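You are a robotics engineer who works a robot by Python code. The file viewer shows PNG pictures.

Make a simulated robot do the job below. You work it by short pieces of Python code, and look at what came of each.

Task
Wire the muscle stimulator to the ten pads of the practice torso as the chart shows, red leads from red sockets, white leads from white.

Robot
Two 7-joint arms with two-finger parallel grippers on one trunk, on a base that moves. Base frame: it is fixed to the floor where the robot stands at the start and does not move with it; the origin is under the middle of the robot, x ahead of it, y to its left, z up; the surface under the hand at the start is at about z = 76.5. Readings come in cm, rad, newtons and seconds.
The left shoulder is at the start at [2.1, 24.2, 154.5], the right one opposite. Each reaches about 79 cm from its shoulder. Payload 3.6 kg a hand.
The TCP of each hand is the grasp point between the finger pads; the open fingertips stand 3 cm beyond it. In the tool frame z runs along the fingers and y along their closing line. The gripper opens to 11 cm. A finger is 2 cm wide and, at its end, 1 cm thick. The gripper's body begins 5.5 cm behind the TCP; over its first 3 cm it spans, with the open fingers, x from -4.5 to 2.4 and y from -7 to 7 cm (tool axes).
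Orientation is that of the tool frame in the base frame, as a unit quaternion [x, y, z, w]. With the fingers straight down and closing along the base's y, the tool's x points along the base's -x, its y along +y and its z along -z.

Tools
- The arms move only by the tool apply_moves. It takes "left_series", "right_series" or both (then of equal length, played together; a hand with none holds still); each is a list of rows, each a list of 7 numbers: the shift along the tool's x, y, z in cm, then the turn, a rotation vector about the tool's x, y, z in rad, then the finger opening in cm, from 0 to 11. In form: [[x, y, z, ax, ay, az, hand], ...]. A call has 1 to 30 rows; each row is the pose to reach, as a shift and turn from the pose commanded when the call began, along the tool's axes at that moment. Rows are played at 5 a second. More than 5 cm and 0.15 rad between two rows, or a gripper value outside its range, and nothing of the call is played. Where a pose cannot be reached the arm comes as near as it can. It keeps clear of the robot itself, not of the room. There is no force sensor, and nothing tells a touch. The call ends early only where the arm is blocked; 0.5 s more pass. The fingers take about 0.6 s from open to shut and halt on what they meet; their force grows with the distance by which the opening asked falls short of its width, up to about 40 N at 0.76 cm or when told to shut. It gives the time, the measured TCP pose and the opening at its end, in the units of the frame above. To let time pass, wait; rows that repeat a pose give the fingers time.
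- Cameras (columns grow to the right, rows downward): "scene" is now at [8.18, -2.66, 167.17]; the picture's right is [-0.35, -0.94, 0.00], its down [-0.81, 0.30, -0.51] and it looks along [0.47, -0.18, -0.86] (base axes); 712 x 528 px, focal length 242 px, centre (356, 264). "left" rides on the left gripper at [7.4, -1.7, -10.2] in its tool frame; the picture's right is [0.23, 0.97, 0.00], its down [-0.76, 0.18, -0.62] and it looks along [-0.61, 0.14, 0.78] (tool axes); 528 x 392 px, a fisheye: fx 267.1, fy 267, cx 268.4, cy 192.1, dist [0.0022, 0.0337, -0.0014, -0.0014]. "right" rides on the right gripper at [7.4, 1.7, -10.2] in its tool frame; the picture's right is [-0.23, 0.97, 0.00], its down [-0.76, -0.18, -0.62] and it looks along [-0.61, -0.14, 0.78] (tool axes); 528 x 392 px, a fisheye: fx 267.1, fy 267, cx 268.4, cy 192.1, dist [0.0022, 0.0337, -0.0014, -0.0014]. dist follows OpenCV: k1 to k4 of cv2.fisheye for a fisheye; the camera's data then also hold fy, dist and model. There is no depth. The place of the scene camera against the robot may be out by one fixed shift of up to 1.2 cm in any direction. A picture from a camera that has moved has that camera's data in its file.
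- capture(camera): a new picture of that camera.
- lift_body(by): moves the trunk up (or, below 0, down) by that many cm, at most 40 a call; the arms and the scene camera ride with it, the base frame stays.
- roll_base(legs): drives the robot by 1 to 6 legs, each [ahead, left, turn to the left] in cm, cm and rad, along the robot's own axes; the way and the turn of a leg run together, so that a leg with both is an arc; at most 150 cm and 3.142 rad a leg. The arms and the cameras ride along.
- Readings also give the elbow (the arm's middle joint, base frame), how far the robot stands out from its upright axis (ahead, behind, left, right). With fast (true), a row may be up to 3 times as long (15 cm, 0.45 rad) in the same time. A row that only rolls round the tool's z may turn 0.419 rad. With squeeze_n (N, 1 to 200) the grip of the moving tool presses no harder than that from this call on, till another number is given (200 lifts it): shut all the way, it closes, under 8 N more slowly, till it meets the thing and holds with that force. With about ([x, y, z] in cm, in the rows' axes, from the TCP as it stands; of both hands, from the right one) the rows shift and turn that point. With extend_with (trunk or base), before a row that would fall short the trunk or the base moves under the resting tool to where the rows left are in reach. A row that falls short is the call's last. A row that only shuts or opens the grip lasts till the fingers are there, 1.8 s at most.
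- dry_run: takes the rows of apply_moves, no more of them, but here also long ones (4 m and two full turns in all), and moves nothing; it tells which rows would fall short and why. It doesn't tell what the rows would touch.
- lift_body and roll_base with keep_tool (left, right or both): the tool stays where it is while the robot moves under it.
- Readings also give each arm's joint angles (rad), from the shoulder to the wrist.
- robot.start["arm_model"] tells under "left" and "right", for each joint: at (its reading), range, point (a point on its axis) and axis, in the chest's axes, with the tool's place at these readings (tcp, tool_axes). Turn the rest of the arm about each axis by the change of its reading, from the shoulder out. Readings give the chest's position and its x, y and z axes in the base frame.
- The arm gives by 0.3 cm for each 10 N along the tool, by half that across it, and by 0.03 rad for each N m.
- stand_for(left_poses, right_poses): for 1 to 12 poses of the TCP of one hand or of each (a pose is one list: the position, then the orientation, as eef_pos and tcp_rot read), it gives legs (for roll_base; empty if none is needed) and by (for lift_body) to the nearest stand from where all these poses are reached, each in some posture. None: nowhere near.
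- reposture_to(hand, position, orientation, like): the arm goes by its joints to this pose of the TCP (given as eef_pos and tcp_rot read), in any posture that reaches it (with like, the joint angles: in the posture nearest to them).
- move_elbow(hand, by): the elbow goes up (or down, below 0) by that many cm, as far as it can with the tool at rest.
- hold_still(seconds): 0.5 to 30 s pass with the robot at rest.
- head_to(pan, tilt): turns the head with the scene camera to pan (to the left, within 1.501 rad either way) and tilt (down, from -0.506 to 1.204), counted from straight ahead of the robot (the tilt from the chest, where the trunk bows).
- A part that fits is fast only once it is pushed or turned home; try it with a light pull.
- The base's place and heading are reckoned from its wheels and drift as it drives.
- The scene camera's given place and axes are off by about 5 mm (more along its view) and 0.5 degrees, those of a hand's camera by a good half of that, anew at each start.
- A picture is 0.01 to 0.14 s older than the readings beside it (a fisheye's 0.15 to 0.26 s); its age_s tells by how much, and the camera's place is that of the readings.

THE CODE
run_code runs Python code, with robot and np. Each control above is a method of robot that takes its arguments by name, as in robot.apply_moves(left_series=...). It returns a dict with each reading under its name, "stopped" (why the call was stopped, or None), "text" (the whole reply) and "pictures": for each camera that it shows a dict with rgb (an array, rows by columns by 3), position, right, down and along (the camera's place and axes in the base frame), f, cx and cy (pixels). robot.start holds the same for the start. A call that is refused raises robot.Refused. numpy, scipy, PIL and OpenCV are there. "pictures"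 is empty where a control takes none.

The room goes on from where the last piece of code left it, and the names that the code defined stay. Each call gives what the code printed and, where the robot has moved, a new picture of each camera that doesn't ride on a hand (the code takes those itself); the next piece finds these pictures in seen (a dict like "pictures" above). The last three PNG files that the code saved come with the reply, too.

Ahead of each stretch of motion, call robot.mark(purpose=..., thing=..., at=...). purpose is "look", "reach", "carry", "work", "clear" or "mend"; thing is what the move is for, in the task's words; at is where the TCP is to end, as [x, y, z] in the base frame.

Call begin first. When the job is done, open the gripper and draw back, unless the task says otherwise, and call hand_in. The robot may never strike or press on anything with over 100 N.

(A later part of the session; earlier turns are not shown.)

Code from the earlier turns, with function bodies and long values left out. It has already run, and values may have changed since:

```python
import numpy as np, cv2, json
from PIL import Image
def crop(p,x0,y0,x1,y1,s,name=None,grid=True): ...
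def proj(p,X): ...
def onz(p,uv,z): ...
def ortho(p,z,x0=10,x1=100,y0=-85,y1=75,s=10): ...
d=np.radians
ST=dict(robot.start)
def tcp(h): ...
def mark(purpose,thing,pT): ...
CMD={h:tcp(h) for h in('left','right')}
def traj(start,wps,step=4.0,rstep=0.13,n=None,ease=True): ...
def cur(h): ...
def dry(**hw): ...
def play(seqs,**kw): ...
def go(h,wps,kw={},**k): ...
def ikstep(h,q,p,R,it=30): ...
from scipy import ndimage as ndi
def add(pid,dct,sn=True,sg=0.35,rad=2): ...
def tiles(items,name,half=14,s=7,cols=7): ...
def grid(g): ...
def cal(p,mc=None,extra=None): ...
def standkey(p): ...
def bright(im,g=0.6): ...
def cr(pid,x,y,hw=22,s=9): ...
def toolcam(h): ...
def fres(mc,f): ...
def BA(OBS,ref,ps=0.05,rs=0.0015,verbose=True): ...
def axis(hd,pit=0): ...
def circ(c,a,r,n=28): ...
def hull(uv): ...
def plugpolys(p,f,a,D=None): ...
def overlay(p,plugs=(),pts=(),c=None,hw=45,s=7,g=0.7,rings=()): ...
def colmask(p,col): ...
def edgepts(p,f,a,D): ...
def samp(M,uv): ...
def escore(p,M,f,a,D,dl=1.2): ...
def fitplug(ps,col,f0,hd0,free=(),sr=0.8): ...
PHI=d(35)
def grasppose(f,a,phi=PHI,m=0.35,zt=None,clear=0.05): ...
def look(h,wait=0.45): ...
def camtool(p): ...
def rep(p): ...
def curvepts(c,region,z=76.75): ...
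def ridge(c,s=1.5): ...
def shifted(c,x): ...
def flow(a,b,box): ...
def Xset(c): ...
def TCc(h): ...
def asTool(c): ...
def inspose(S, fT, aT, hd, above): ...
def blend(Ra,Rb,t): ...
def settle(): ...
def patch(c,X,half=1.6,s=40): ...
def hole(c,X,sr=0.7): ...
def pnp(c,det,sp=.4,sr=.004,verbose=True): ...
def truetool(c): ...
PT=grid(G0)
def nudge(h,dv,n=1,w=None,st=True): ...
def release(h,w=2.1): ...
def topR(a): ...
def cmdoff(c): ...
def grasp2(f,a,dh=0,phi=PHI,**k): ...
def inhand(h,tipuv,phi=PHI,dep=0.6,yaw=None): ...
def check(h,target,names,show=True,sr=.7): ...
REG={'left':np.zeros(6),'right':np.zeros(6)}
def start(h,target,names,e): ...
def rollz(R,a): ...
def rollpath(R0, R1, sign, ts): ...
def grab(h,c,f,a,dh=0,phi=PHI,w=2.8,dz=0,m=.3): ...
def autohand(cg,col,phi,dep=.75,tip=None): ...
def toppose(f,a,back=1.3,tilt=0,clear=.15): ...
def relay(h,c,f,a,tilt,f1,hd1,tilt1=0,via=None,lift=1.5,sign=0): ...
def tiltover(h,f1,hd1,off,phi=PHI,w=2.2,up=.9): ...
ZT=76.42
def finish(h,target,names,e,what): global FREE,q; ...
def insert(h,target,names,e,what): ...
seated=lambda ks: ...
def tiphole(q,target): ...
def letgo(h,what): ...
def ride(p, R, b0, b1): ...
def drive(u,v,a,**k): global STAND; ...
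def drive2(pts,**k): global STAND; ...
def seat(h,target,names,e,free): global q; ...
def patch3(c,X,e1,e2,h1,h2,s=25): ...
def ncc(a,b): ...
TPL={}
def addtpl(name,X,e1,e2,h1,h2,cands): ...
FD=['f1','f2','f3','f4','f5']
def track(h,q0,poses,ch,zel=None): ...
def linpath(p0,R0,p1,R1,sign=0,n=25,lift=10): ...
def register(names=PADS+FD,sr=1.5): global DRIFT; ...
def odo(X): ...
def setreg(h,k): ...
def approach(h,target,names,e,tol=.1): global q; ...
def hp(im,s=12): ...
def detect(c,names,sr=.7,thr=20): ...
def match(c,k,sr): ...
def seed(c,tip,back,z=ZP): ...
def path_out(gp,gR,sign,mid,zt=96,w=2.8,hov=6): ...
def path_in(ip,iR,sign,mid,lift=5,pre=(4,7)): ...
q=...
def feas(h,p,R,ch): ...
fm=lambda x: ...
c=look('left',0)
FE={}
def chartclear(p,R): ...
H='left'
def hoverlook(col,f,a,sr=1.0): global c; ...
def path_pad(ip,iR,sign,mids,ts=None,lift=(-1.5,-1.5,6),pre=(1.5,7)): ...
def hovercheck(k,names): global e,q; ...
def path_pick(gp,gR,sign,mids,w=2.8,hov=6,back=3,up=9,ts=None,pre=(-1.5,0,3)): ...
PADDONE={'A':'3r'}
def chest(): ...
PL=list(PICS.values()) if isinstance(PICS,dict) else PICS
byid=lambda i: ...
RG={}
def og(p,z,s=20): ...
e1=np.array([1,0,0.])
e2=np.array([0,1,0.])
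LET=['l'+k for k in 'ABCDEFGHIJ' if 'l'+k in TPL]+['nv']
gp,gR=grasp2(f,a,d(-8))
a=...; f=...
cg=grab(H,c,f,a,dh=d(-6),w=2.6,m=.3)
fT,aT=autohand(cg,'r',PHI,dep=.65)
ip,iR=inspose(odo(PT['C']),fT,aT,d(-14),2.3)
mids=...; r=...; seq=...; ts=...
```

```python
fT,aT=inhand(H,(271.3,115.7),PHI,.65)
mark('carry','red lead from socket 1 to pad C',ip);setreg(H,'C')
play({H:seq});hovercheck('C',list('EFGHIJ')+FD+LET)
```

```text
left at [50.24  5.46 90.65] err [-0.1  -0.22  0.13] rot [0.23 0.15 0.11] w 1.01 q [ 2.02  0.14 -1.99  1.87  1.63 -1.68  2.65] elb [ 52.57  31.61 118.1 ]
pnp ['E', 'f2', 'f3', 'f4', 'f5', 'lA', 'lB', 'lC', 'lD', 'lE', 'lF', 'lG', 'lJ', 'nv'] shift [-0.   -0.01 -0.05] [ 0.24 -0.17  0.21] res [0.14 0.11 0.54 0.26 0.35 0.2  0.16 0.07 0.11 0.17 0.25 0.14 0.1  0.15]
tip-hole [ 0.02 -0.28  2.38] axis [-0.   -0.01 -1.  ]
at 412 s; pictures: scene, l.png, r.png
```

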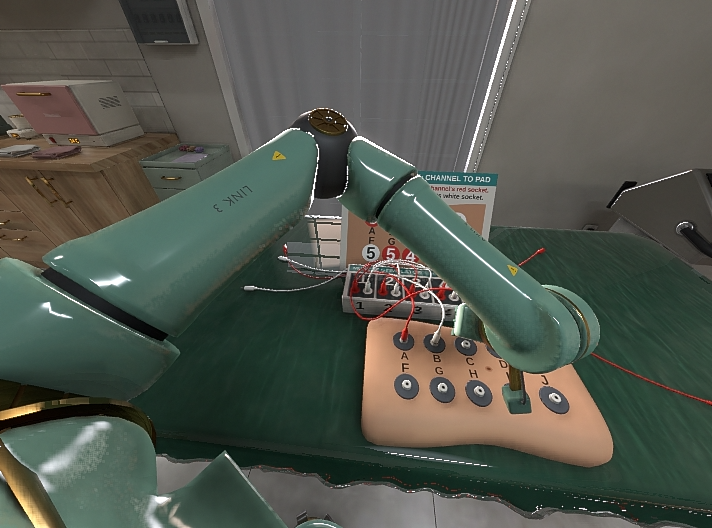

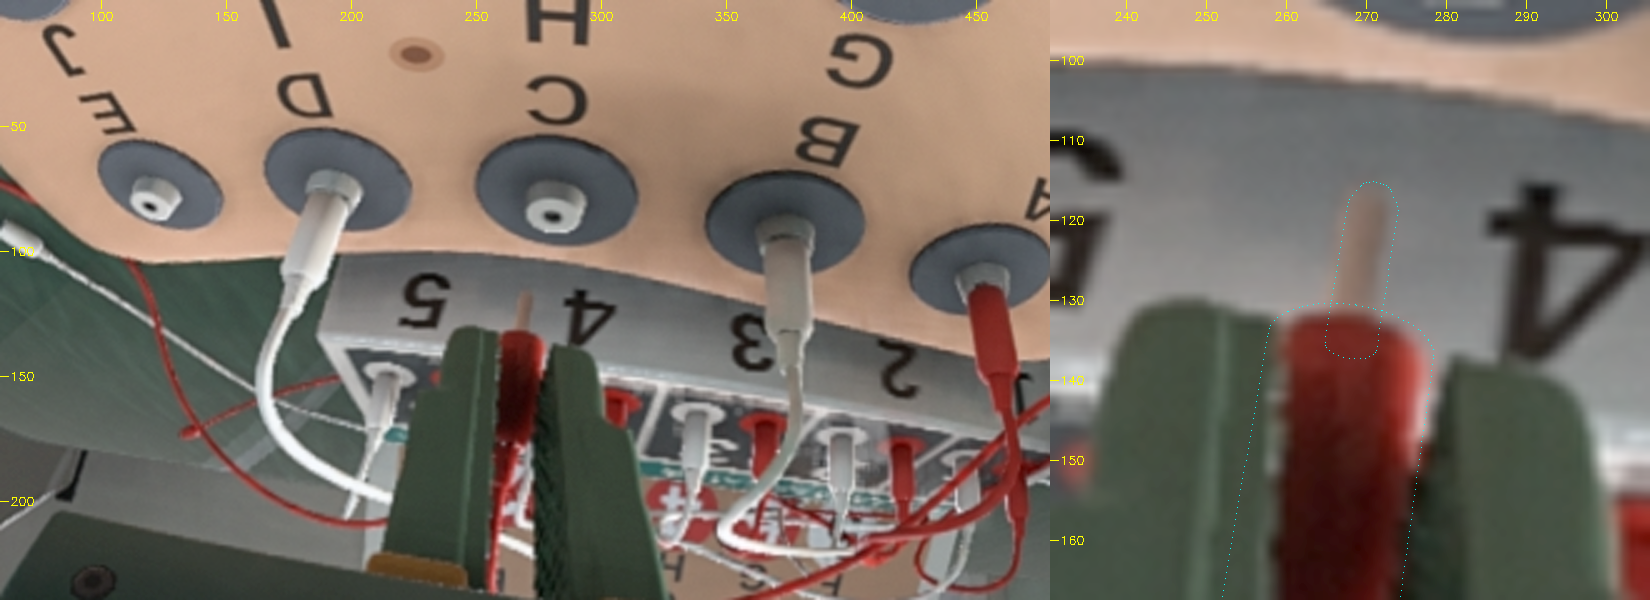

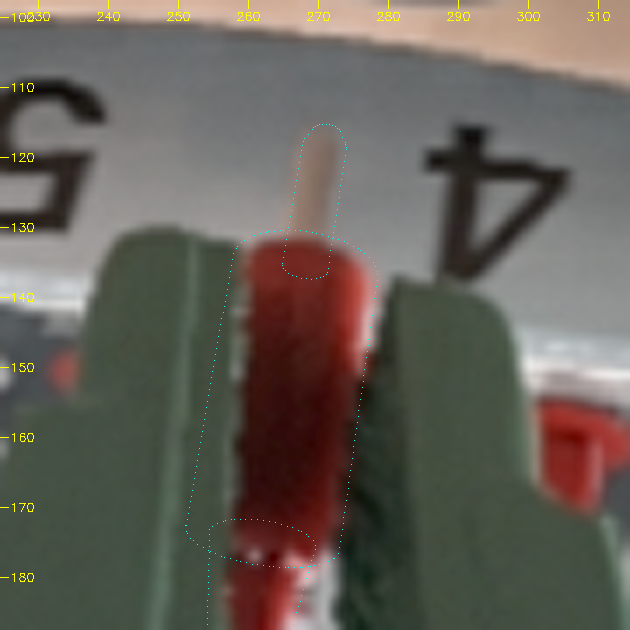

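```python
fT,aT=inhand(H,(270.8,116),PHI,.65);e=tiphole(q,'C')
def eeff(e): 
    te=tcp(H)[0]-CMD[H][0];return e-.7*te*[1,1,0]
e,ok=insert(H,'C',list('EFGHIJ')+FD+LET,eeff(e),'red lead into pad C')
s=look('scene',0);Image.fromarray(crop(s,230,220,520,370,5)).save('s.png')
```

```text
pnp ['E', 'J', 'f2', 'f3', 'f5', 'lA', 'lB', 'lC', 'lD', 'lE', 'lF', 'lG', 'lH', 'lI', 'lJ', 'nv'] shift [ 0.02 -0.15  0.01] [ 0.3  -0.2   0.27] res [0.13 0.44 1.1  0.67 0.45 0.28 0.12 0.02 0.06 0.07 0.28 0.18 0.09 0.04 0.03 0.14]
pnp ['E', 'J', 'f3', 'f5', 'lA', 'lB', 'lC', 'lD', 'lE', 'lF', 'lG', 'lH', 'lI', 'lJ', 'nv'] shift [ 0.01 -0.14 -0.  ] [ 0.31 -0.28  0.25] res [0.08 0.34 0.68 0.48 0.19 0.17 0.06 0.06 0.06 0.2  0.17 0.09 0.08 0.03 0.15]
tip-hole [ 0.09 -0.12  0.4 ] axis [ 0.   -0.01 -1.  ]
pnp ['E', 'G', 'J', 'f3', 'f5', 'lA', 'lB', 'lC', 'lD', 'lE', 'lG', 'lH', 'lI', 'lJ', 'nv'] shift [-0.09  0.06 -0.02] [ 0.12 -0.12  0.26] res [0.09 0.1  0.4  0.65 0.56 0.23 0.11 0.04 0.07 0.05 0.13 0.07 0.04 0.02 0.22]
tip-hole [-0.04  0.   -0.59] axis [ 0.01 -0.01 -1.  ]
pnp ['E', 'G', 'I', 'J', 'f5', 'lA', 'lB', 'lC', 'lD', 'lE', 'lG', 'lH', 'lI', 'lJ', 'nv'] shift [0.11 0.02 0.07] [ 0.1  -0.11  0.24] res [0.18 0.16 0.13 0.91 0.7  0.2  0.09 0.15 0.05 0.19 0.13 0.07 0.05 0.06 0.24]
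tip-hole [-0.01 -0.01 -1.42] axis [ 0.02 -0.01 -1.  ]
pressed: depth -1.43 give 0.79
pnp ['E', 'G', 'I', 'J', 'f5', 'lA', 'lB', 'lC', 'lD', 'lE', 'lG', 'lH', 'lI', 'lJ', 'nv'] shift [-0.13  0.05 -0.05] [ 0.08 -0.21  0.22] res [0.09 0.11 0.14 0.73 0.69 0.14 0.12 0.08 0.03 0.12 0.14 0.05 0.07 0.14 0.19]
tip-hole [-0.03 -0.01 -1.41] axis [ 0.   -0.01 -1.  ]
pulled: depth -1.43 give -0.11
HOLDS
at 418 s; pictures: scene, l.png, s.png
```

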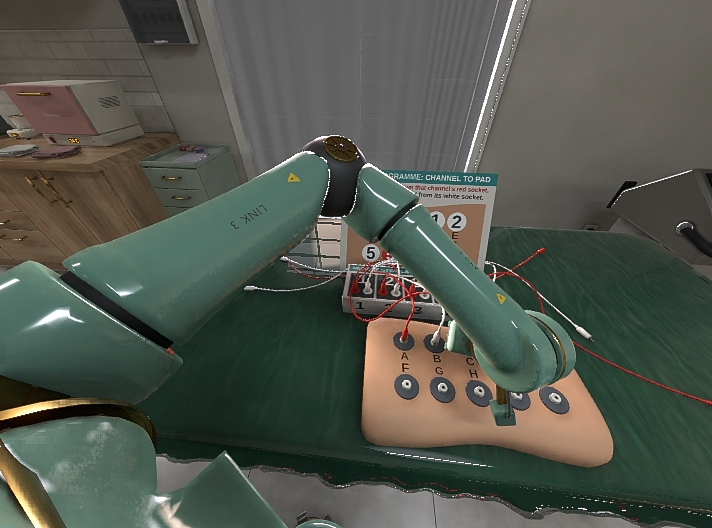

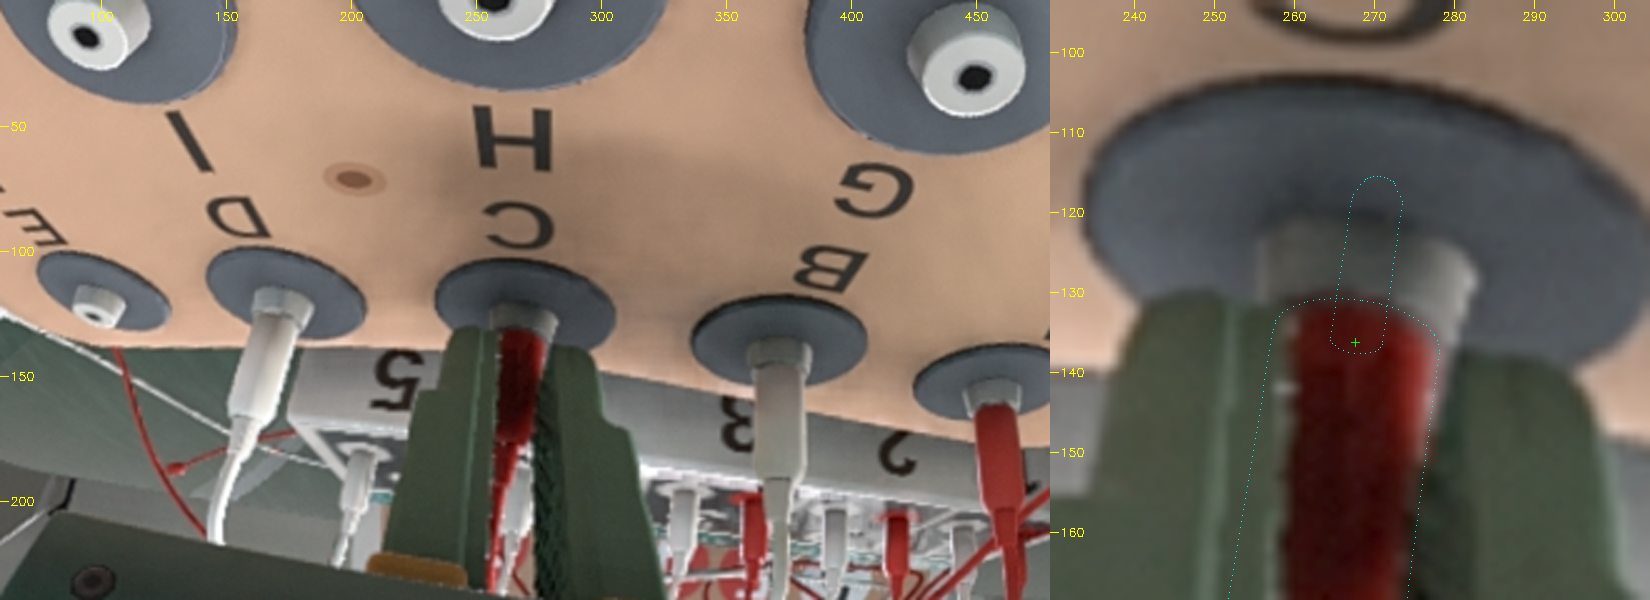

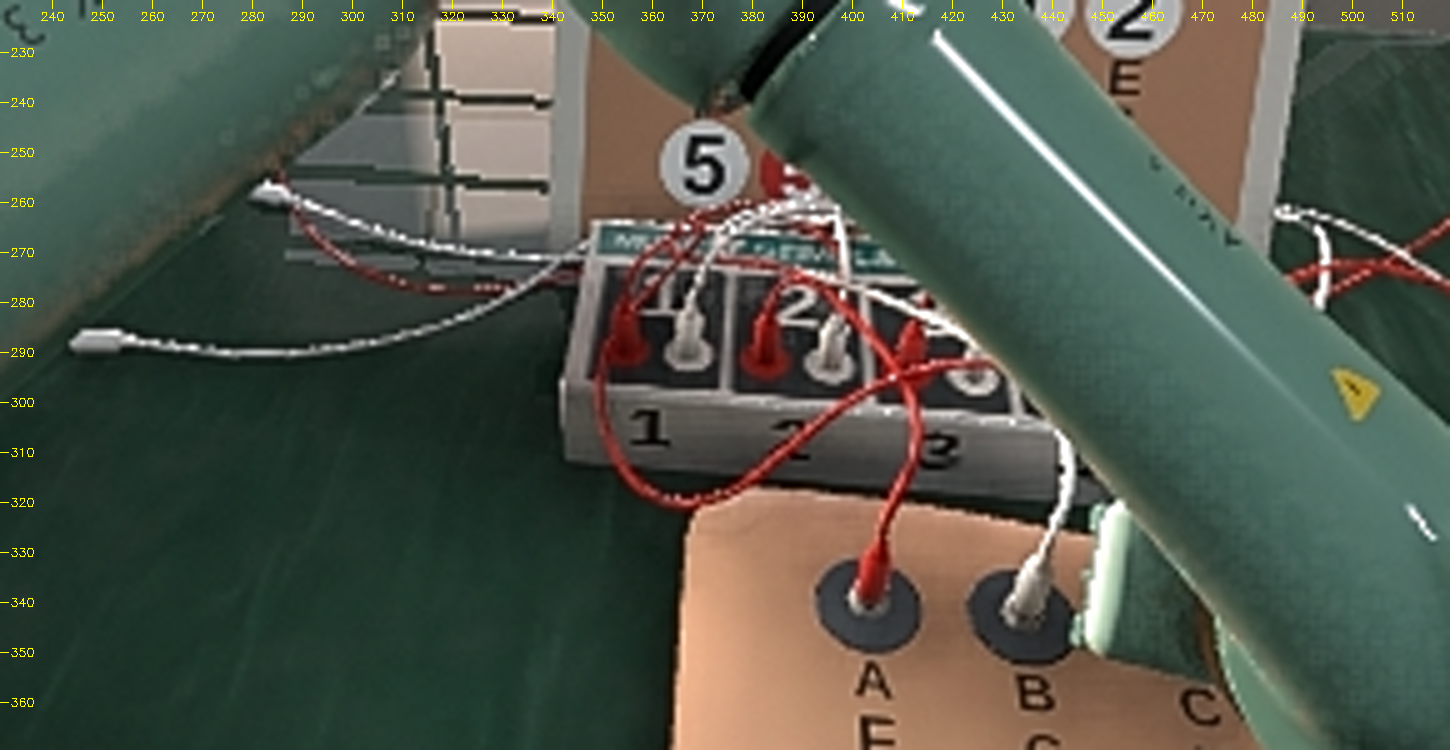

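```python
PADDONE['C']='1r';FP=[k for k in 'ABCDEFGHIJ' if k not in PADDONE]
f,a=FE['4w'];gp,gR=grasp2(f,a,d(-18));print(chartclear(gp,gR))
mids=[(55,22,106),(66,42,104)];ts=[.02,.2,.6,.95]
wp,ro=path_pick(gp,gR,1,mids,back=2,up=12,pre=(-2,0,5),ts=ts)
seq=traj(cur(H),wp+[(gp,gR,2.8)]);r=dry(left=seq);print(np.degrees(ro),len(seq),r[:200],min(chartclear(p,R)[0] for p,R,_ in seq))
if 'every row' in r:
    letgo(H,'red lead in pad C');mark('reach','free plug of the white lead from socket 4',gp)
    wp,ro=path_pick(gp,gR,1,mids,back=2,up=12,pre=(-2,0,5),ts=ts)
    go(H,wp);f,a=hoverlook('w',f,a)
    s=look('scene',0);Image.fromarray(crop(s,320,220,560,370,6)).save('s.png')
```

```text
(np.float64(10.2), array([74.7 , 37.61, 89.88]))
122.23681798938973 27 every row is in reach 10.2
left at [81.88 51.53 85.16] err [-0.33  0.29  0.18] rot [0.13 0.26 0.3 ] w 2.81 q [ 1.66  0.94 -1.92  1.26  1.39 -1.93 -0.39] elb [ 55.13  55.33 108.45]
plug [83.27 54.64 77.03] hd 73.3 pit 0.0 score 0.75 {}
at 425 s; pictures: scene, l.png, s.png
```

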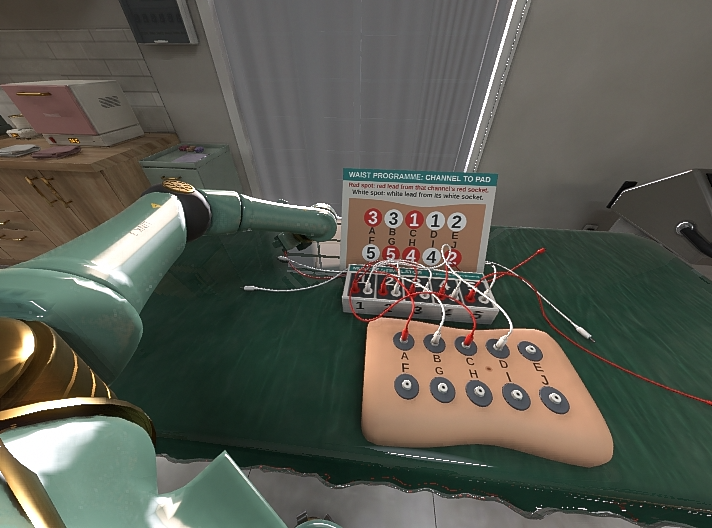

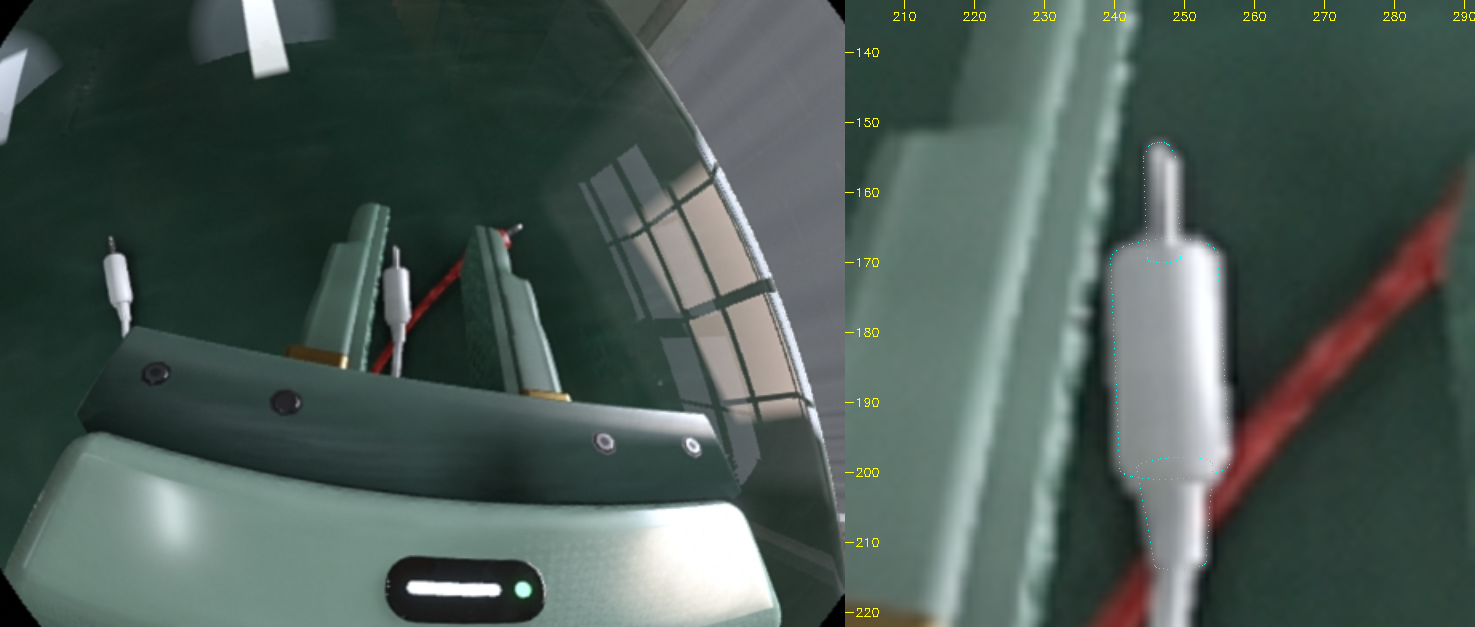

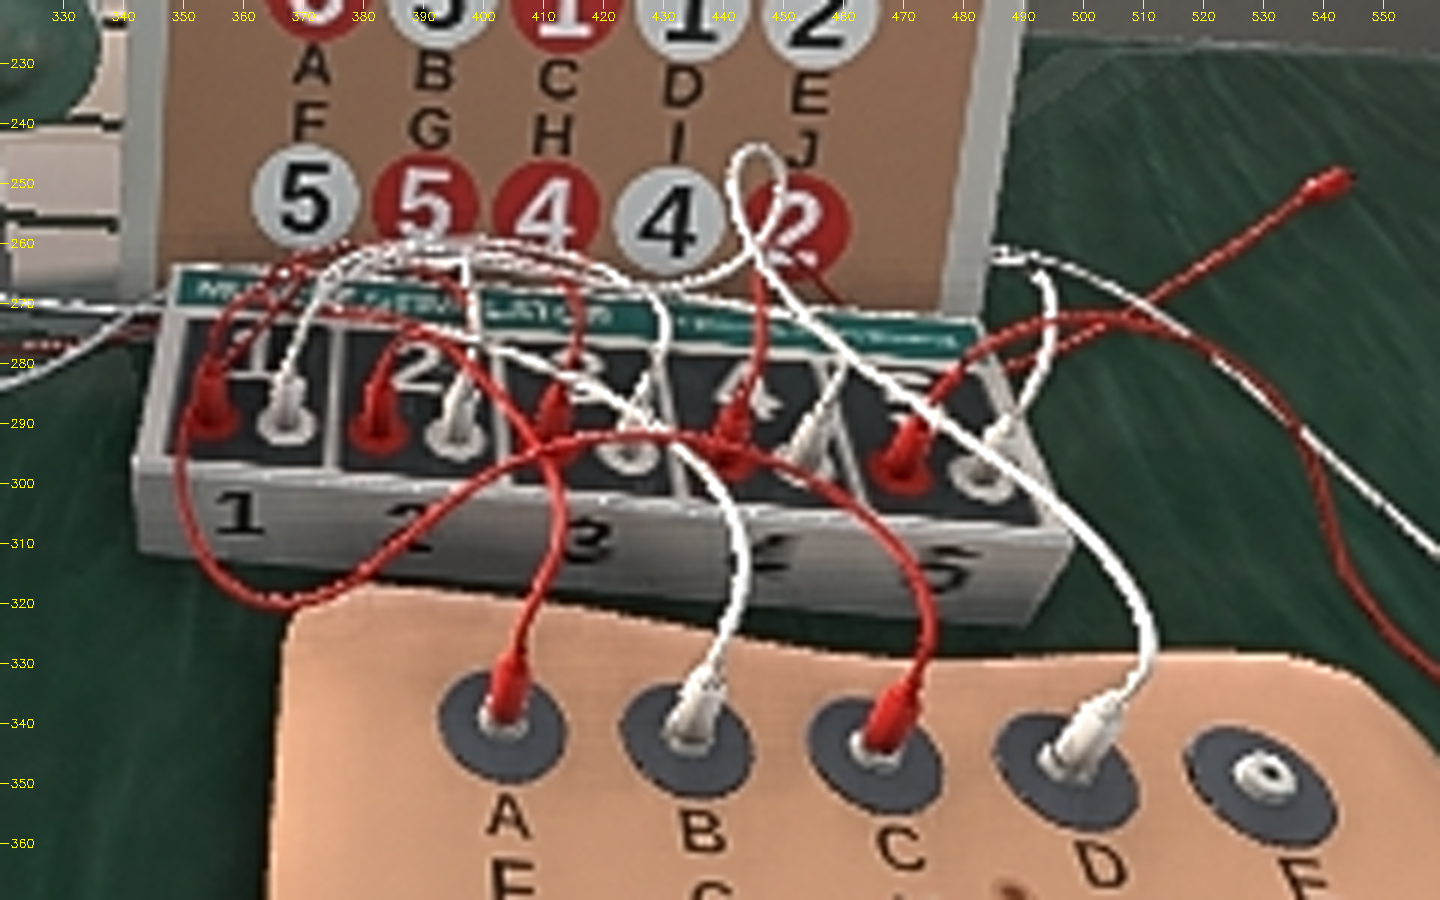

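```python
for px in [(256,203),(270,185),(287,166),(238,219)]:
    X=onz(c,px,ZT+.2)[0];print(px,'s',round(float(-(X-f)@a),2),'l',round(float((X-f)@np.array([a[1],-a[0],0])),2))
lft=np.array([-a[1],a[0],0]);gp,gR=grasp2(f+lft*1.0,a,d(-8),zt=ZT,clear=0,m=.2)
t,R=truetool(c);off=CMD[H][0]-t;off-= -.6*(tcp(H)[0]-CMD[H][0])*[1,1,0];gR2=CMD[H][1]@R.T@gR;p=gp+off;print(off,p)
play({H:traj(cur(H),[(p+[0,0,2],gR2,3.8),(p+[0,0,.5],gR2,3.8)],step=2.2)+[(p+[0,0,.45],gR2,1.8),(p+[0,0,.45],gR2,1.8),(p,gR2,1.8)]})
settle();c2=look(H,0);t,R=truetool(c2);print('corner',t+R@[-1,0,2.94],ST['left_width'])
Image.fromarray(crop(c2,210,90,330,230,6)).save('l.png')
```

```text
(256, 203) s 2.68 l 0.62
(270, 185) s 1.22 l 1.85
(287, 166) s -0.43 l 3.44
(238, 219) s 3.9 l -0.86
[-0.03  0.07 -0.11] [81.15 52.03 78.82]
corner [81.94 53.5  76.71] 1.89
at 428 s; pictures: scene, l.png
```

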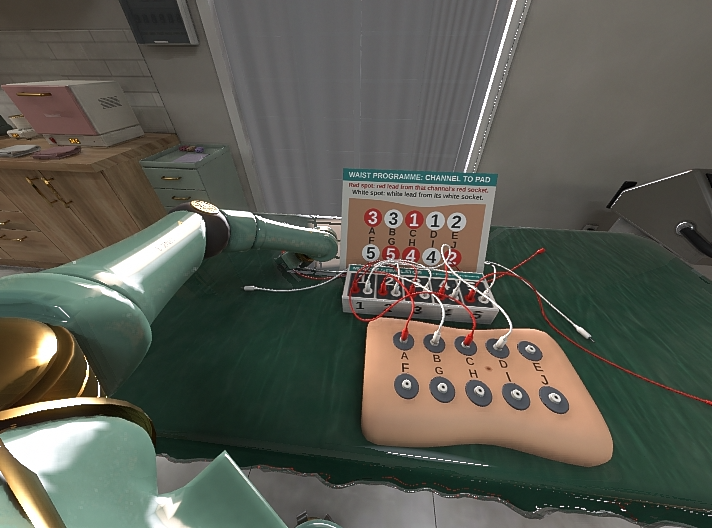

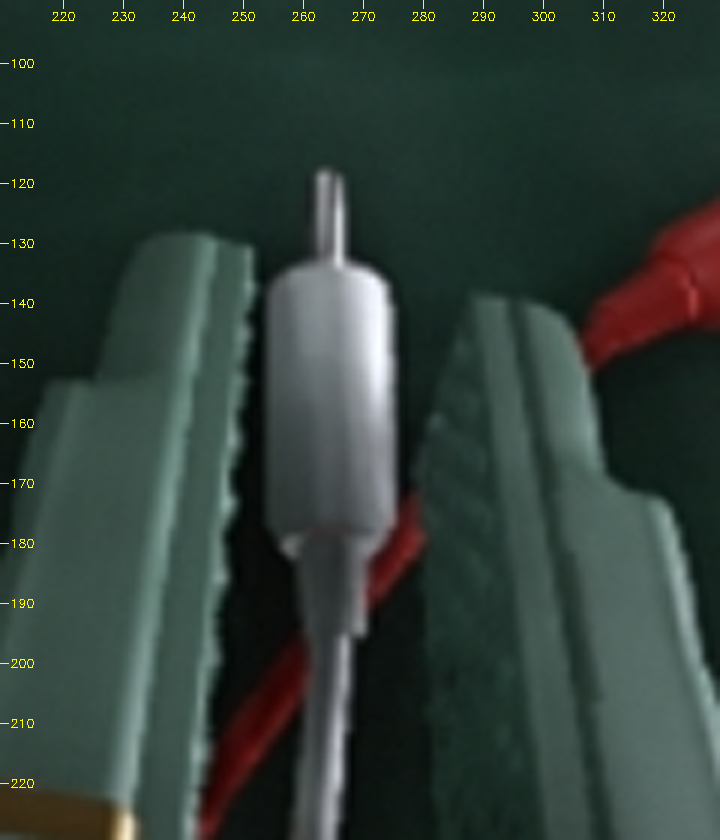

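```python
play({H:[(p,gR2,0)]});print('dz',tcp(H)[0]-p,'w',ST[H+'_width'])
cg=look(H,0);t,R=truetool(cg);cz=(t+R@[-1,0,2.94])[2];print('corner',t+R@[-1,0,2.94])
DEP=.65-(cz-76.53);print(DEP)
fT,aT=autohand(cg,'w',PHI,dep=DEP)
Image.fromarray(crop(cg,210,90,330,230,6)).save('l.png')
```

```text
dz [-0.15 -0.05  0.41] w 1.04
corner [81.88 53.54 76.72]
0.4605575633707645
tip px [270.3 117. ] f [0.31 0.01 3.96] a [ 0.57 -0.    0.82]
at 428 s; pictures: scene, r.png, l.png
```

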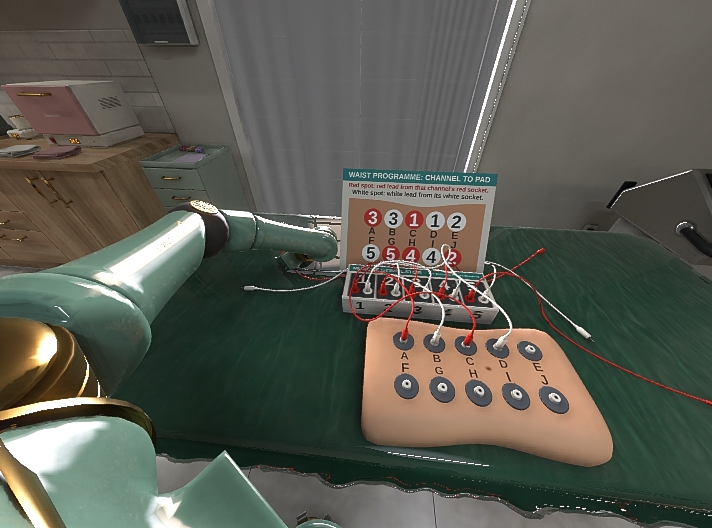

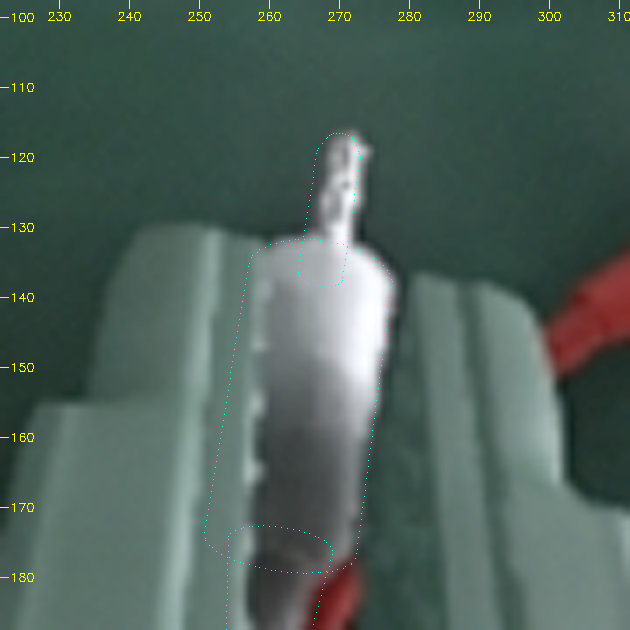

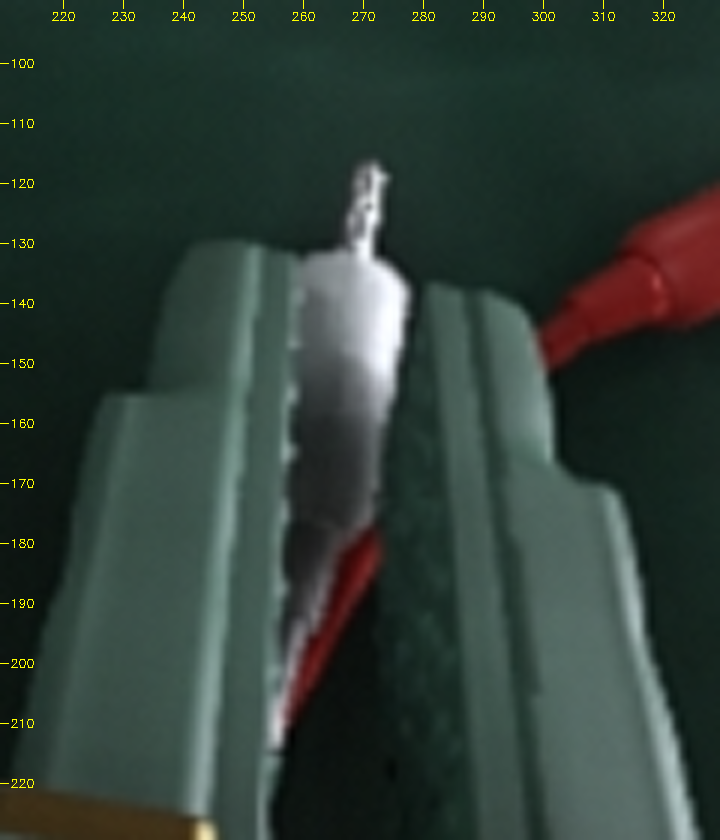

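```python
fT,aT=inhand(H,(271.0,116.7),PHI,.48)
ip,iR=inspose(odo(PT['I']),fT,aT,d(-25),2.3);print(ip)
for mids,ts in (([(75,43,98),(64,24,110),(52,8,106)],[.03,.25,.55,.85,.98]),([(75,43,98),(64,24,108),(52,8,103)],[.02,.2,.45,.75,.95])):
    wp,ro=path_pad(ip,iR,-1,mids,ts=ts,lift=(-1,-.5,6),pre=(0,7))
    seq=traj(cur(H),wp);r=dry(left=seq+[(ip-[0,0,4.6],iR,0)]);print(len(seq),r[:150],min(chartclear(p,R)[0] for p,R,_ in seq))
    if 'every row' in r:break
if 'every row' in r:
    mark('carry','white lead from socket 4 to pad I',ip);setreg(H,'I')
    go(H,wp[:3]);settle()
    s=look('scene',0);Image.fromarray(crop(s,250,130,560,370,5)).save('s.png')
    c=look('right',0);Image.fromarray(cv2.resize(c['rgb'],None,fx=2,fy=2)).save('r.png')
    c=look('left',0);Image.fromarray(cv2.resize(c['rgb'],None,fx=2.5,fy=2.5,interpolation=cv2.INTER_CUBIC)).save('l.png')
```

```text
[41.24 -0.04 90.56]
25 every row is in reach 11.6
left at [ 63.96  23.84 110.1 ] err [-0.04 -0.16  0.1 ] rot [ 0.18  0.33 -0.03] w 1.04 q [ 2.4   0.64 -1.89  1.83  2.33 -2.25  1.25] elb [ 53.51  48.42 126.09]
at 432 s; pictures: scene, s.png, r.png, l.png
```

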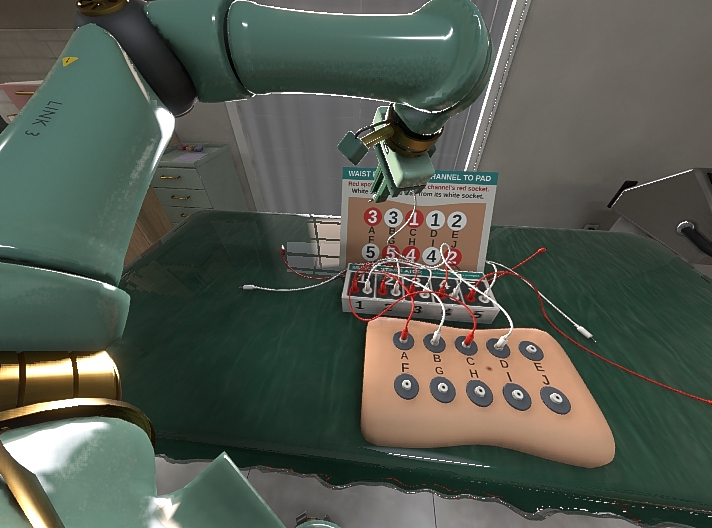

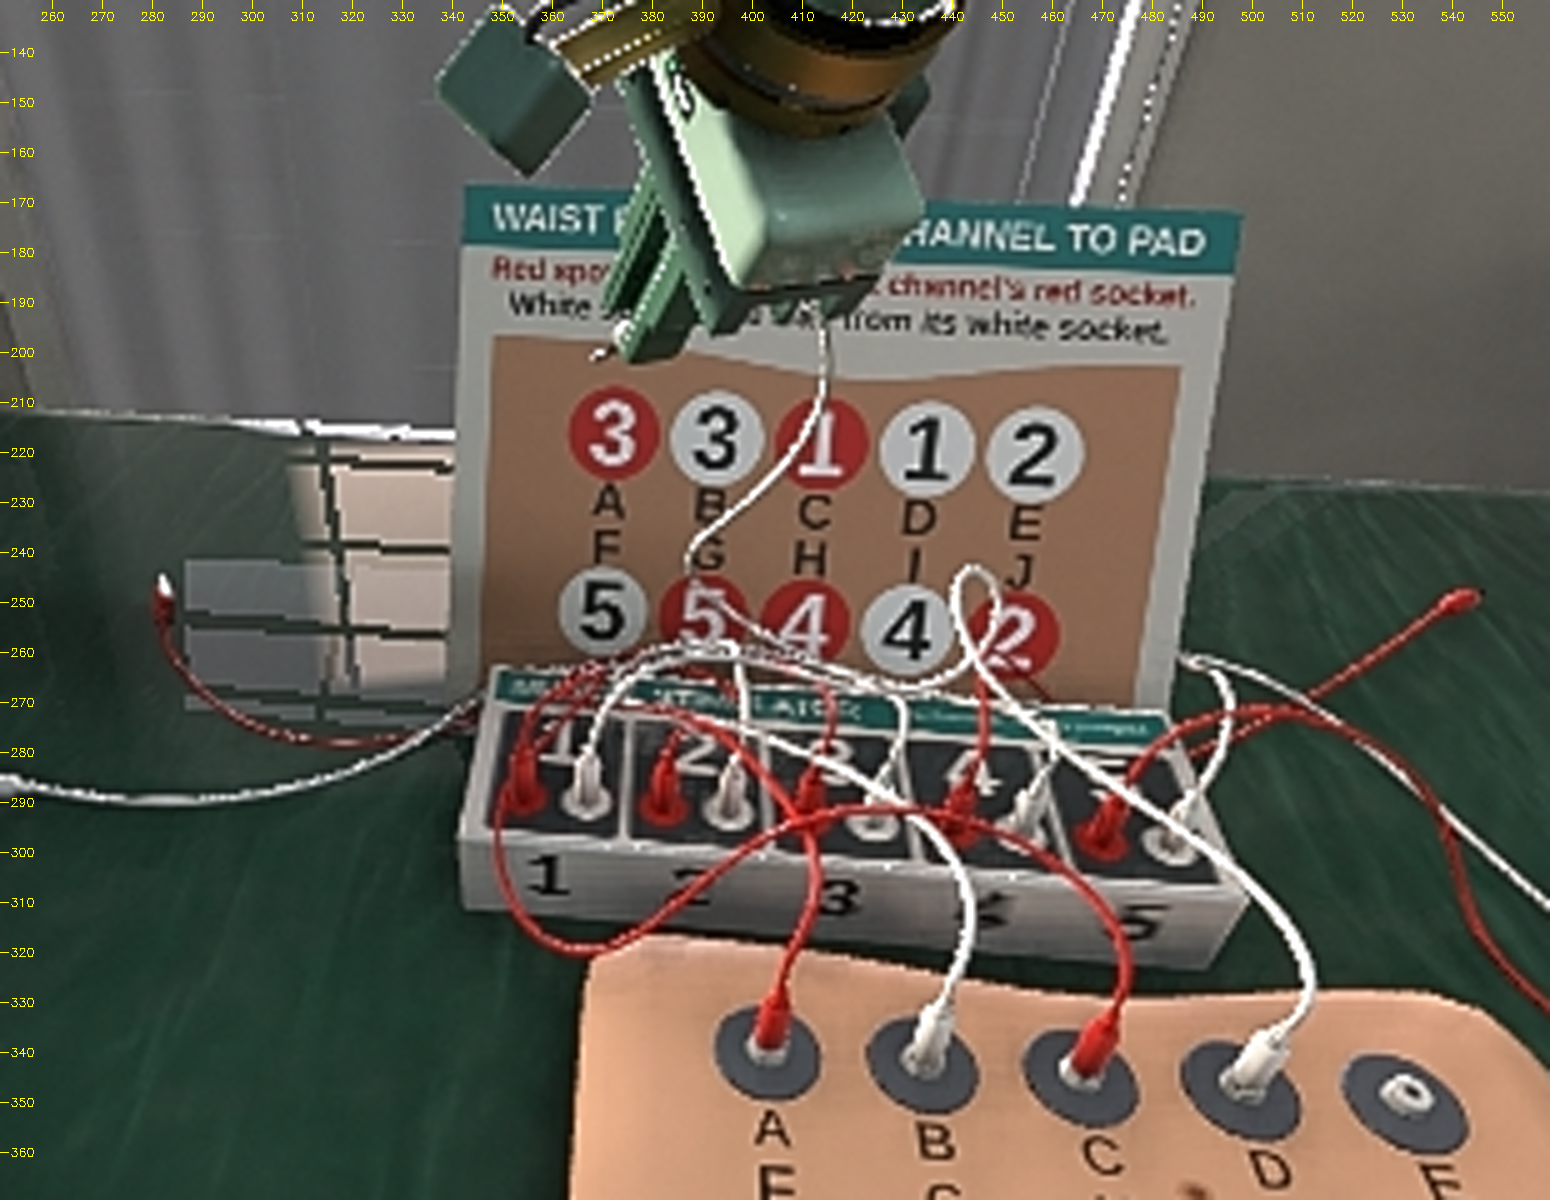

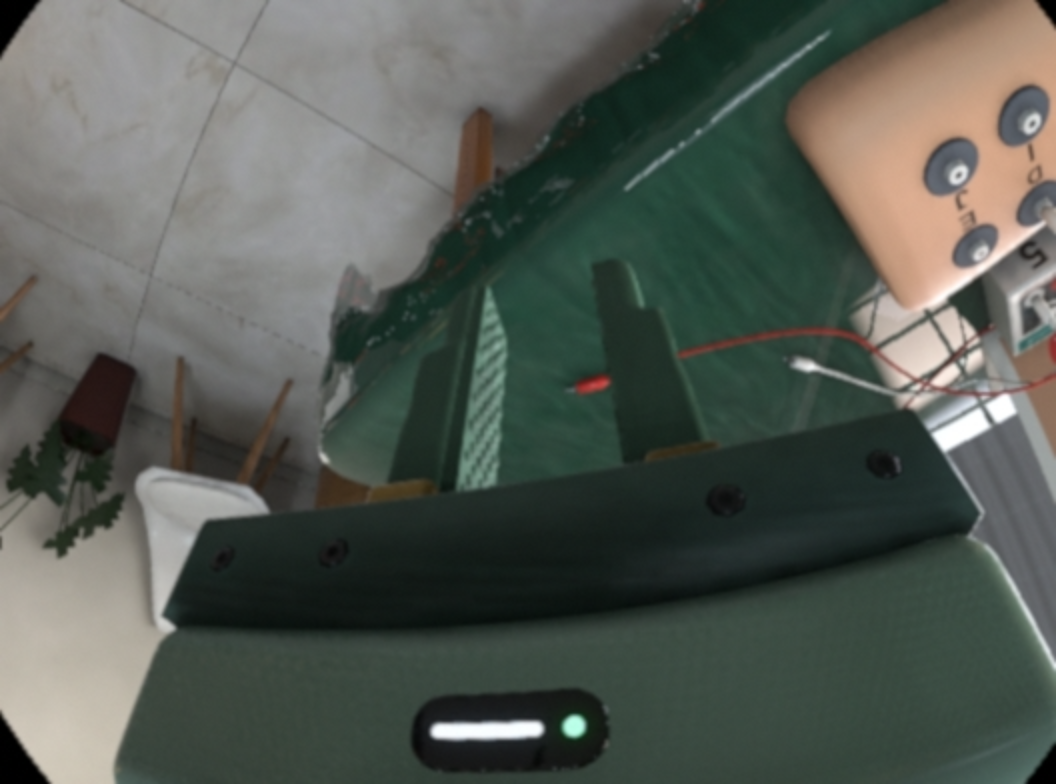

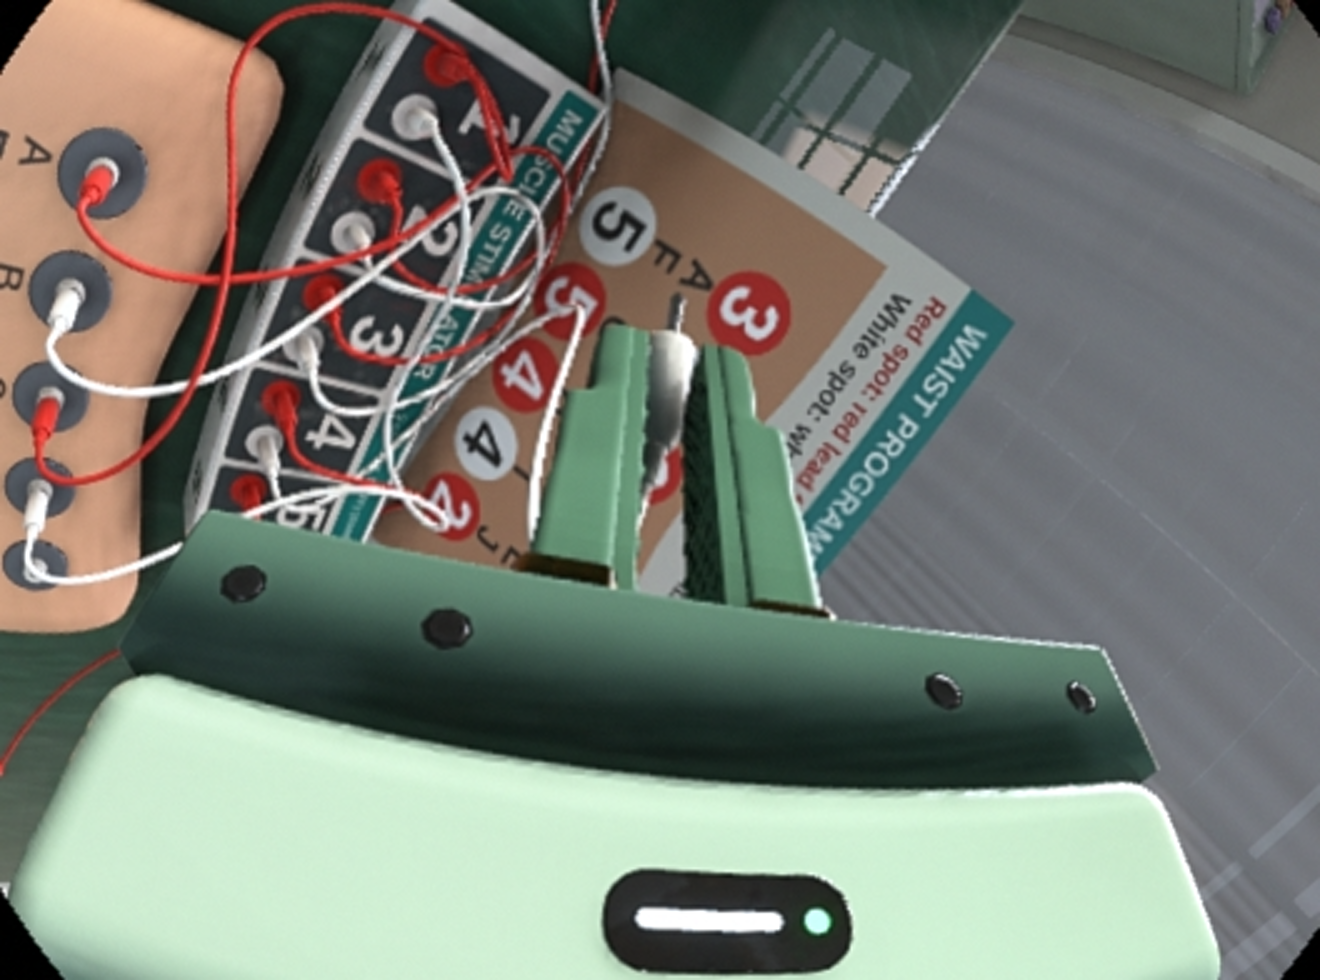

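```python
TOP1=c
seq=traj(cur(H),wp[3:]);r=dry(left=seq+[(ip-[0,0,4.6],iR,0)]);print(r[:200])
if 'every row' in r:
    play({H:seq});hovercheck('I',list('EFGHIJ')+FD+LET)
    s=look('scene',0);Image.fromarray(crop(s,320,200,600,420,5)).save('s.png')
```

```text
every row is in reach
left at [41.26 -0.2  90.72] err [ 0.02 -0.16  0.16] rot [0.21 0.23 0.23] w 1.04 q [ 2.12 -0.15 -2.    1.8   1.7  -1.58  2.62] elb [ 47.37  24.46 119.84]
pnp ['G', 'H', 'I', 'J', 'f5', 'lA', 'lB', 'lC', 'lD', 'lE', 'lG', 'lH', 'lI', 'lJ', 'nv'] shift [-0.18 -0.11  0.04] [ 0.12 -0.15  0.15] res [0.06 0.08 0.07 0.14 0.4  0.15 0.05 0.05 0.08 0.09 0.07 0.09 0.12 0.09 0.15]
tip-hole [ 0.11 -0.28  2.58] axis [ 0.    0.01 -1.  ]
at 435 s; pictures: scene, l.png, r.png, s.png
```

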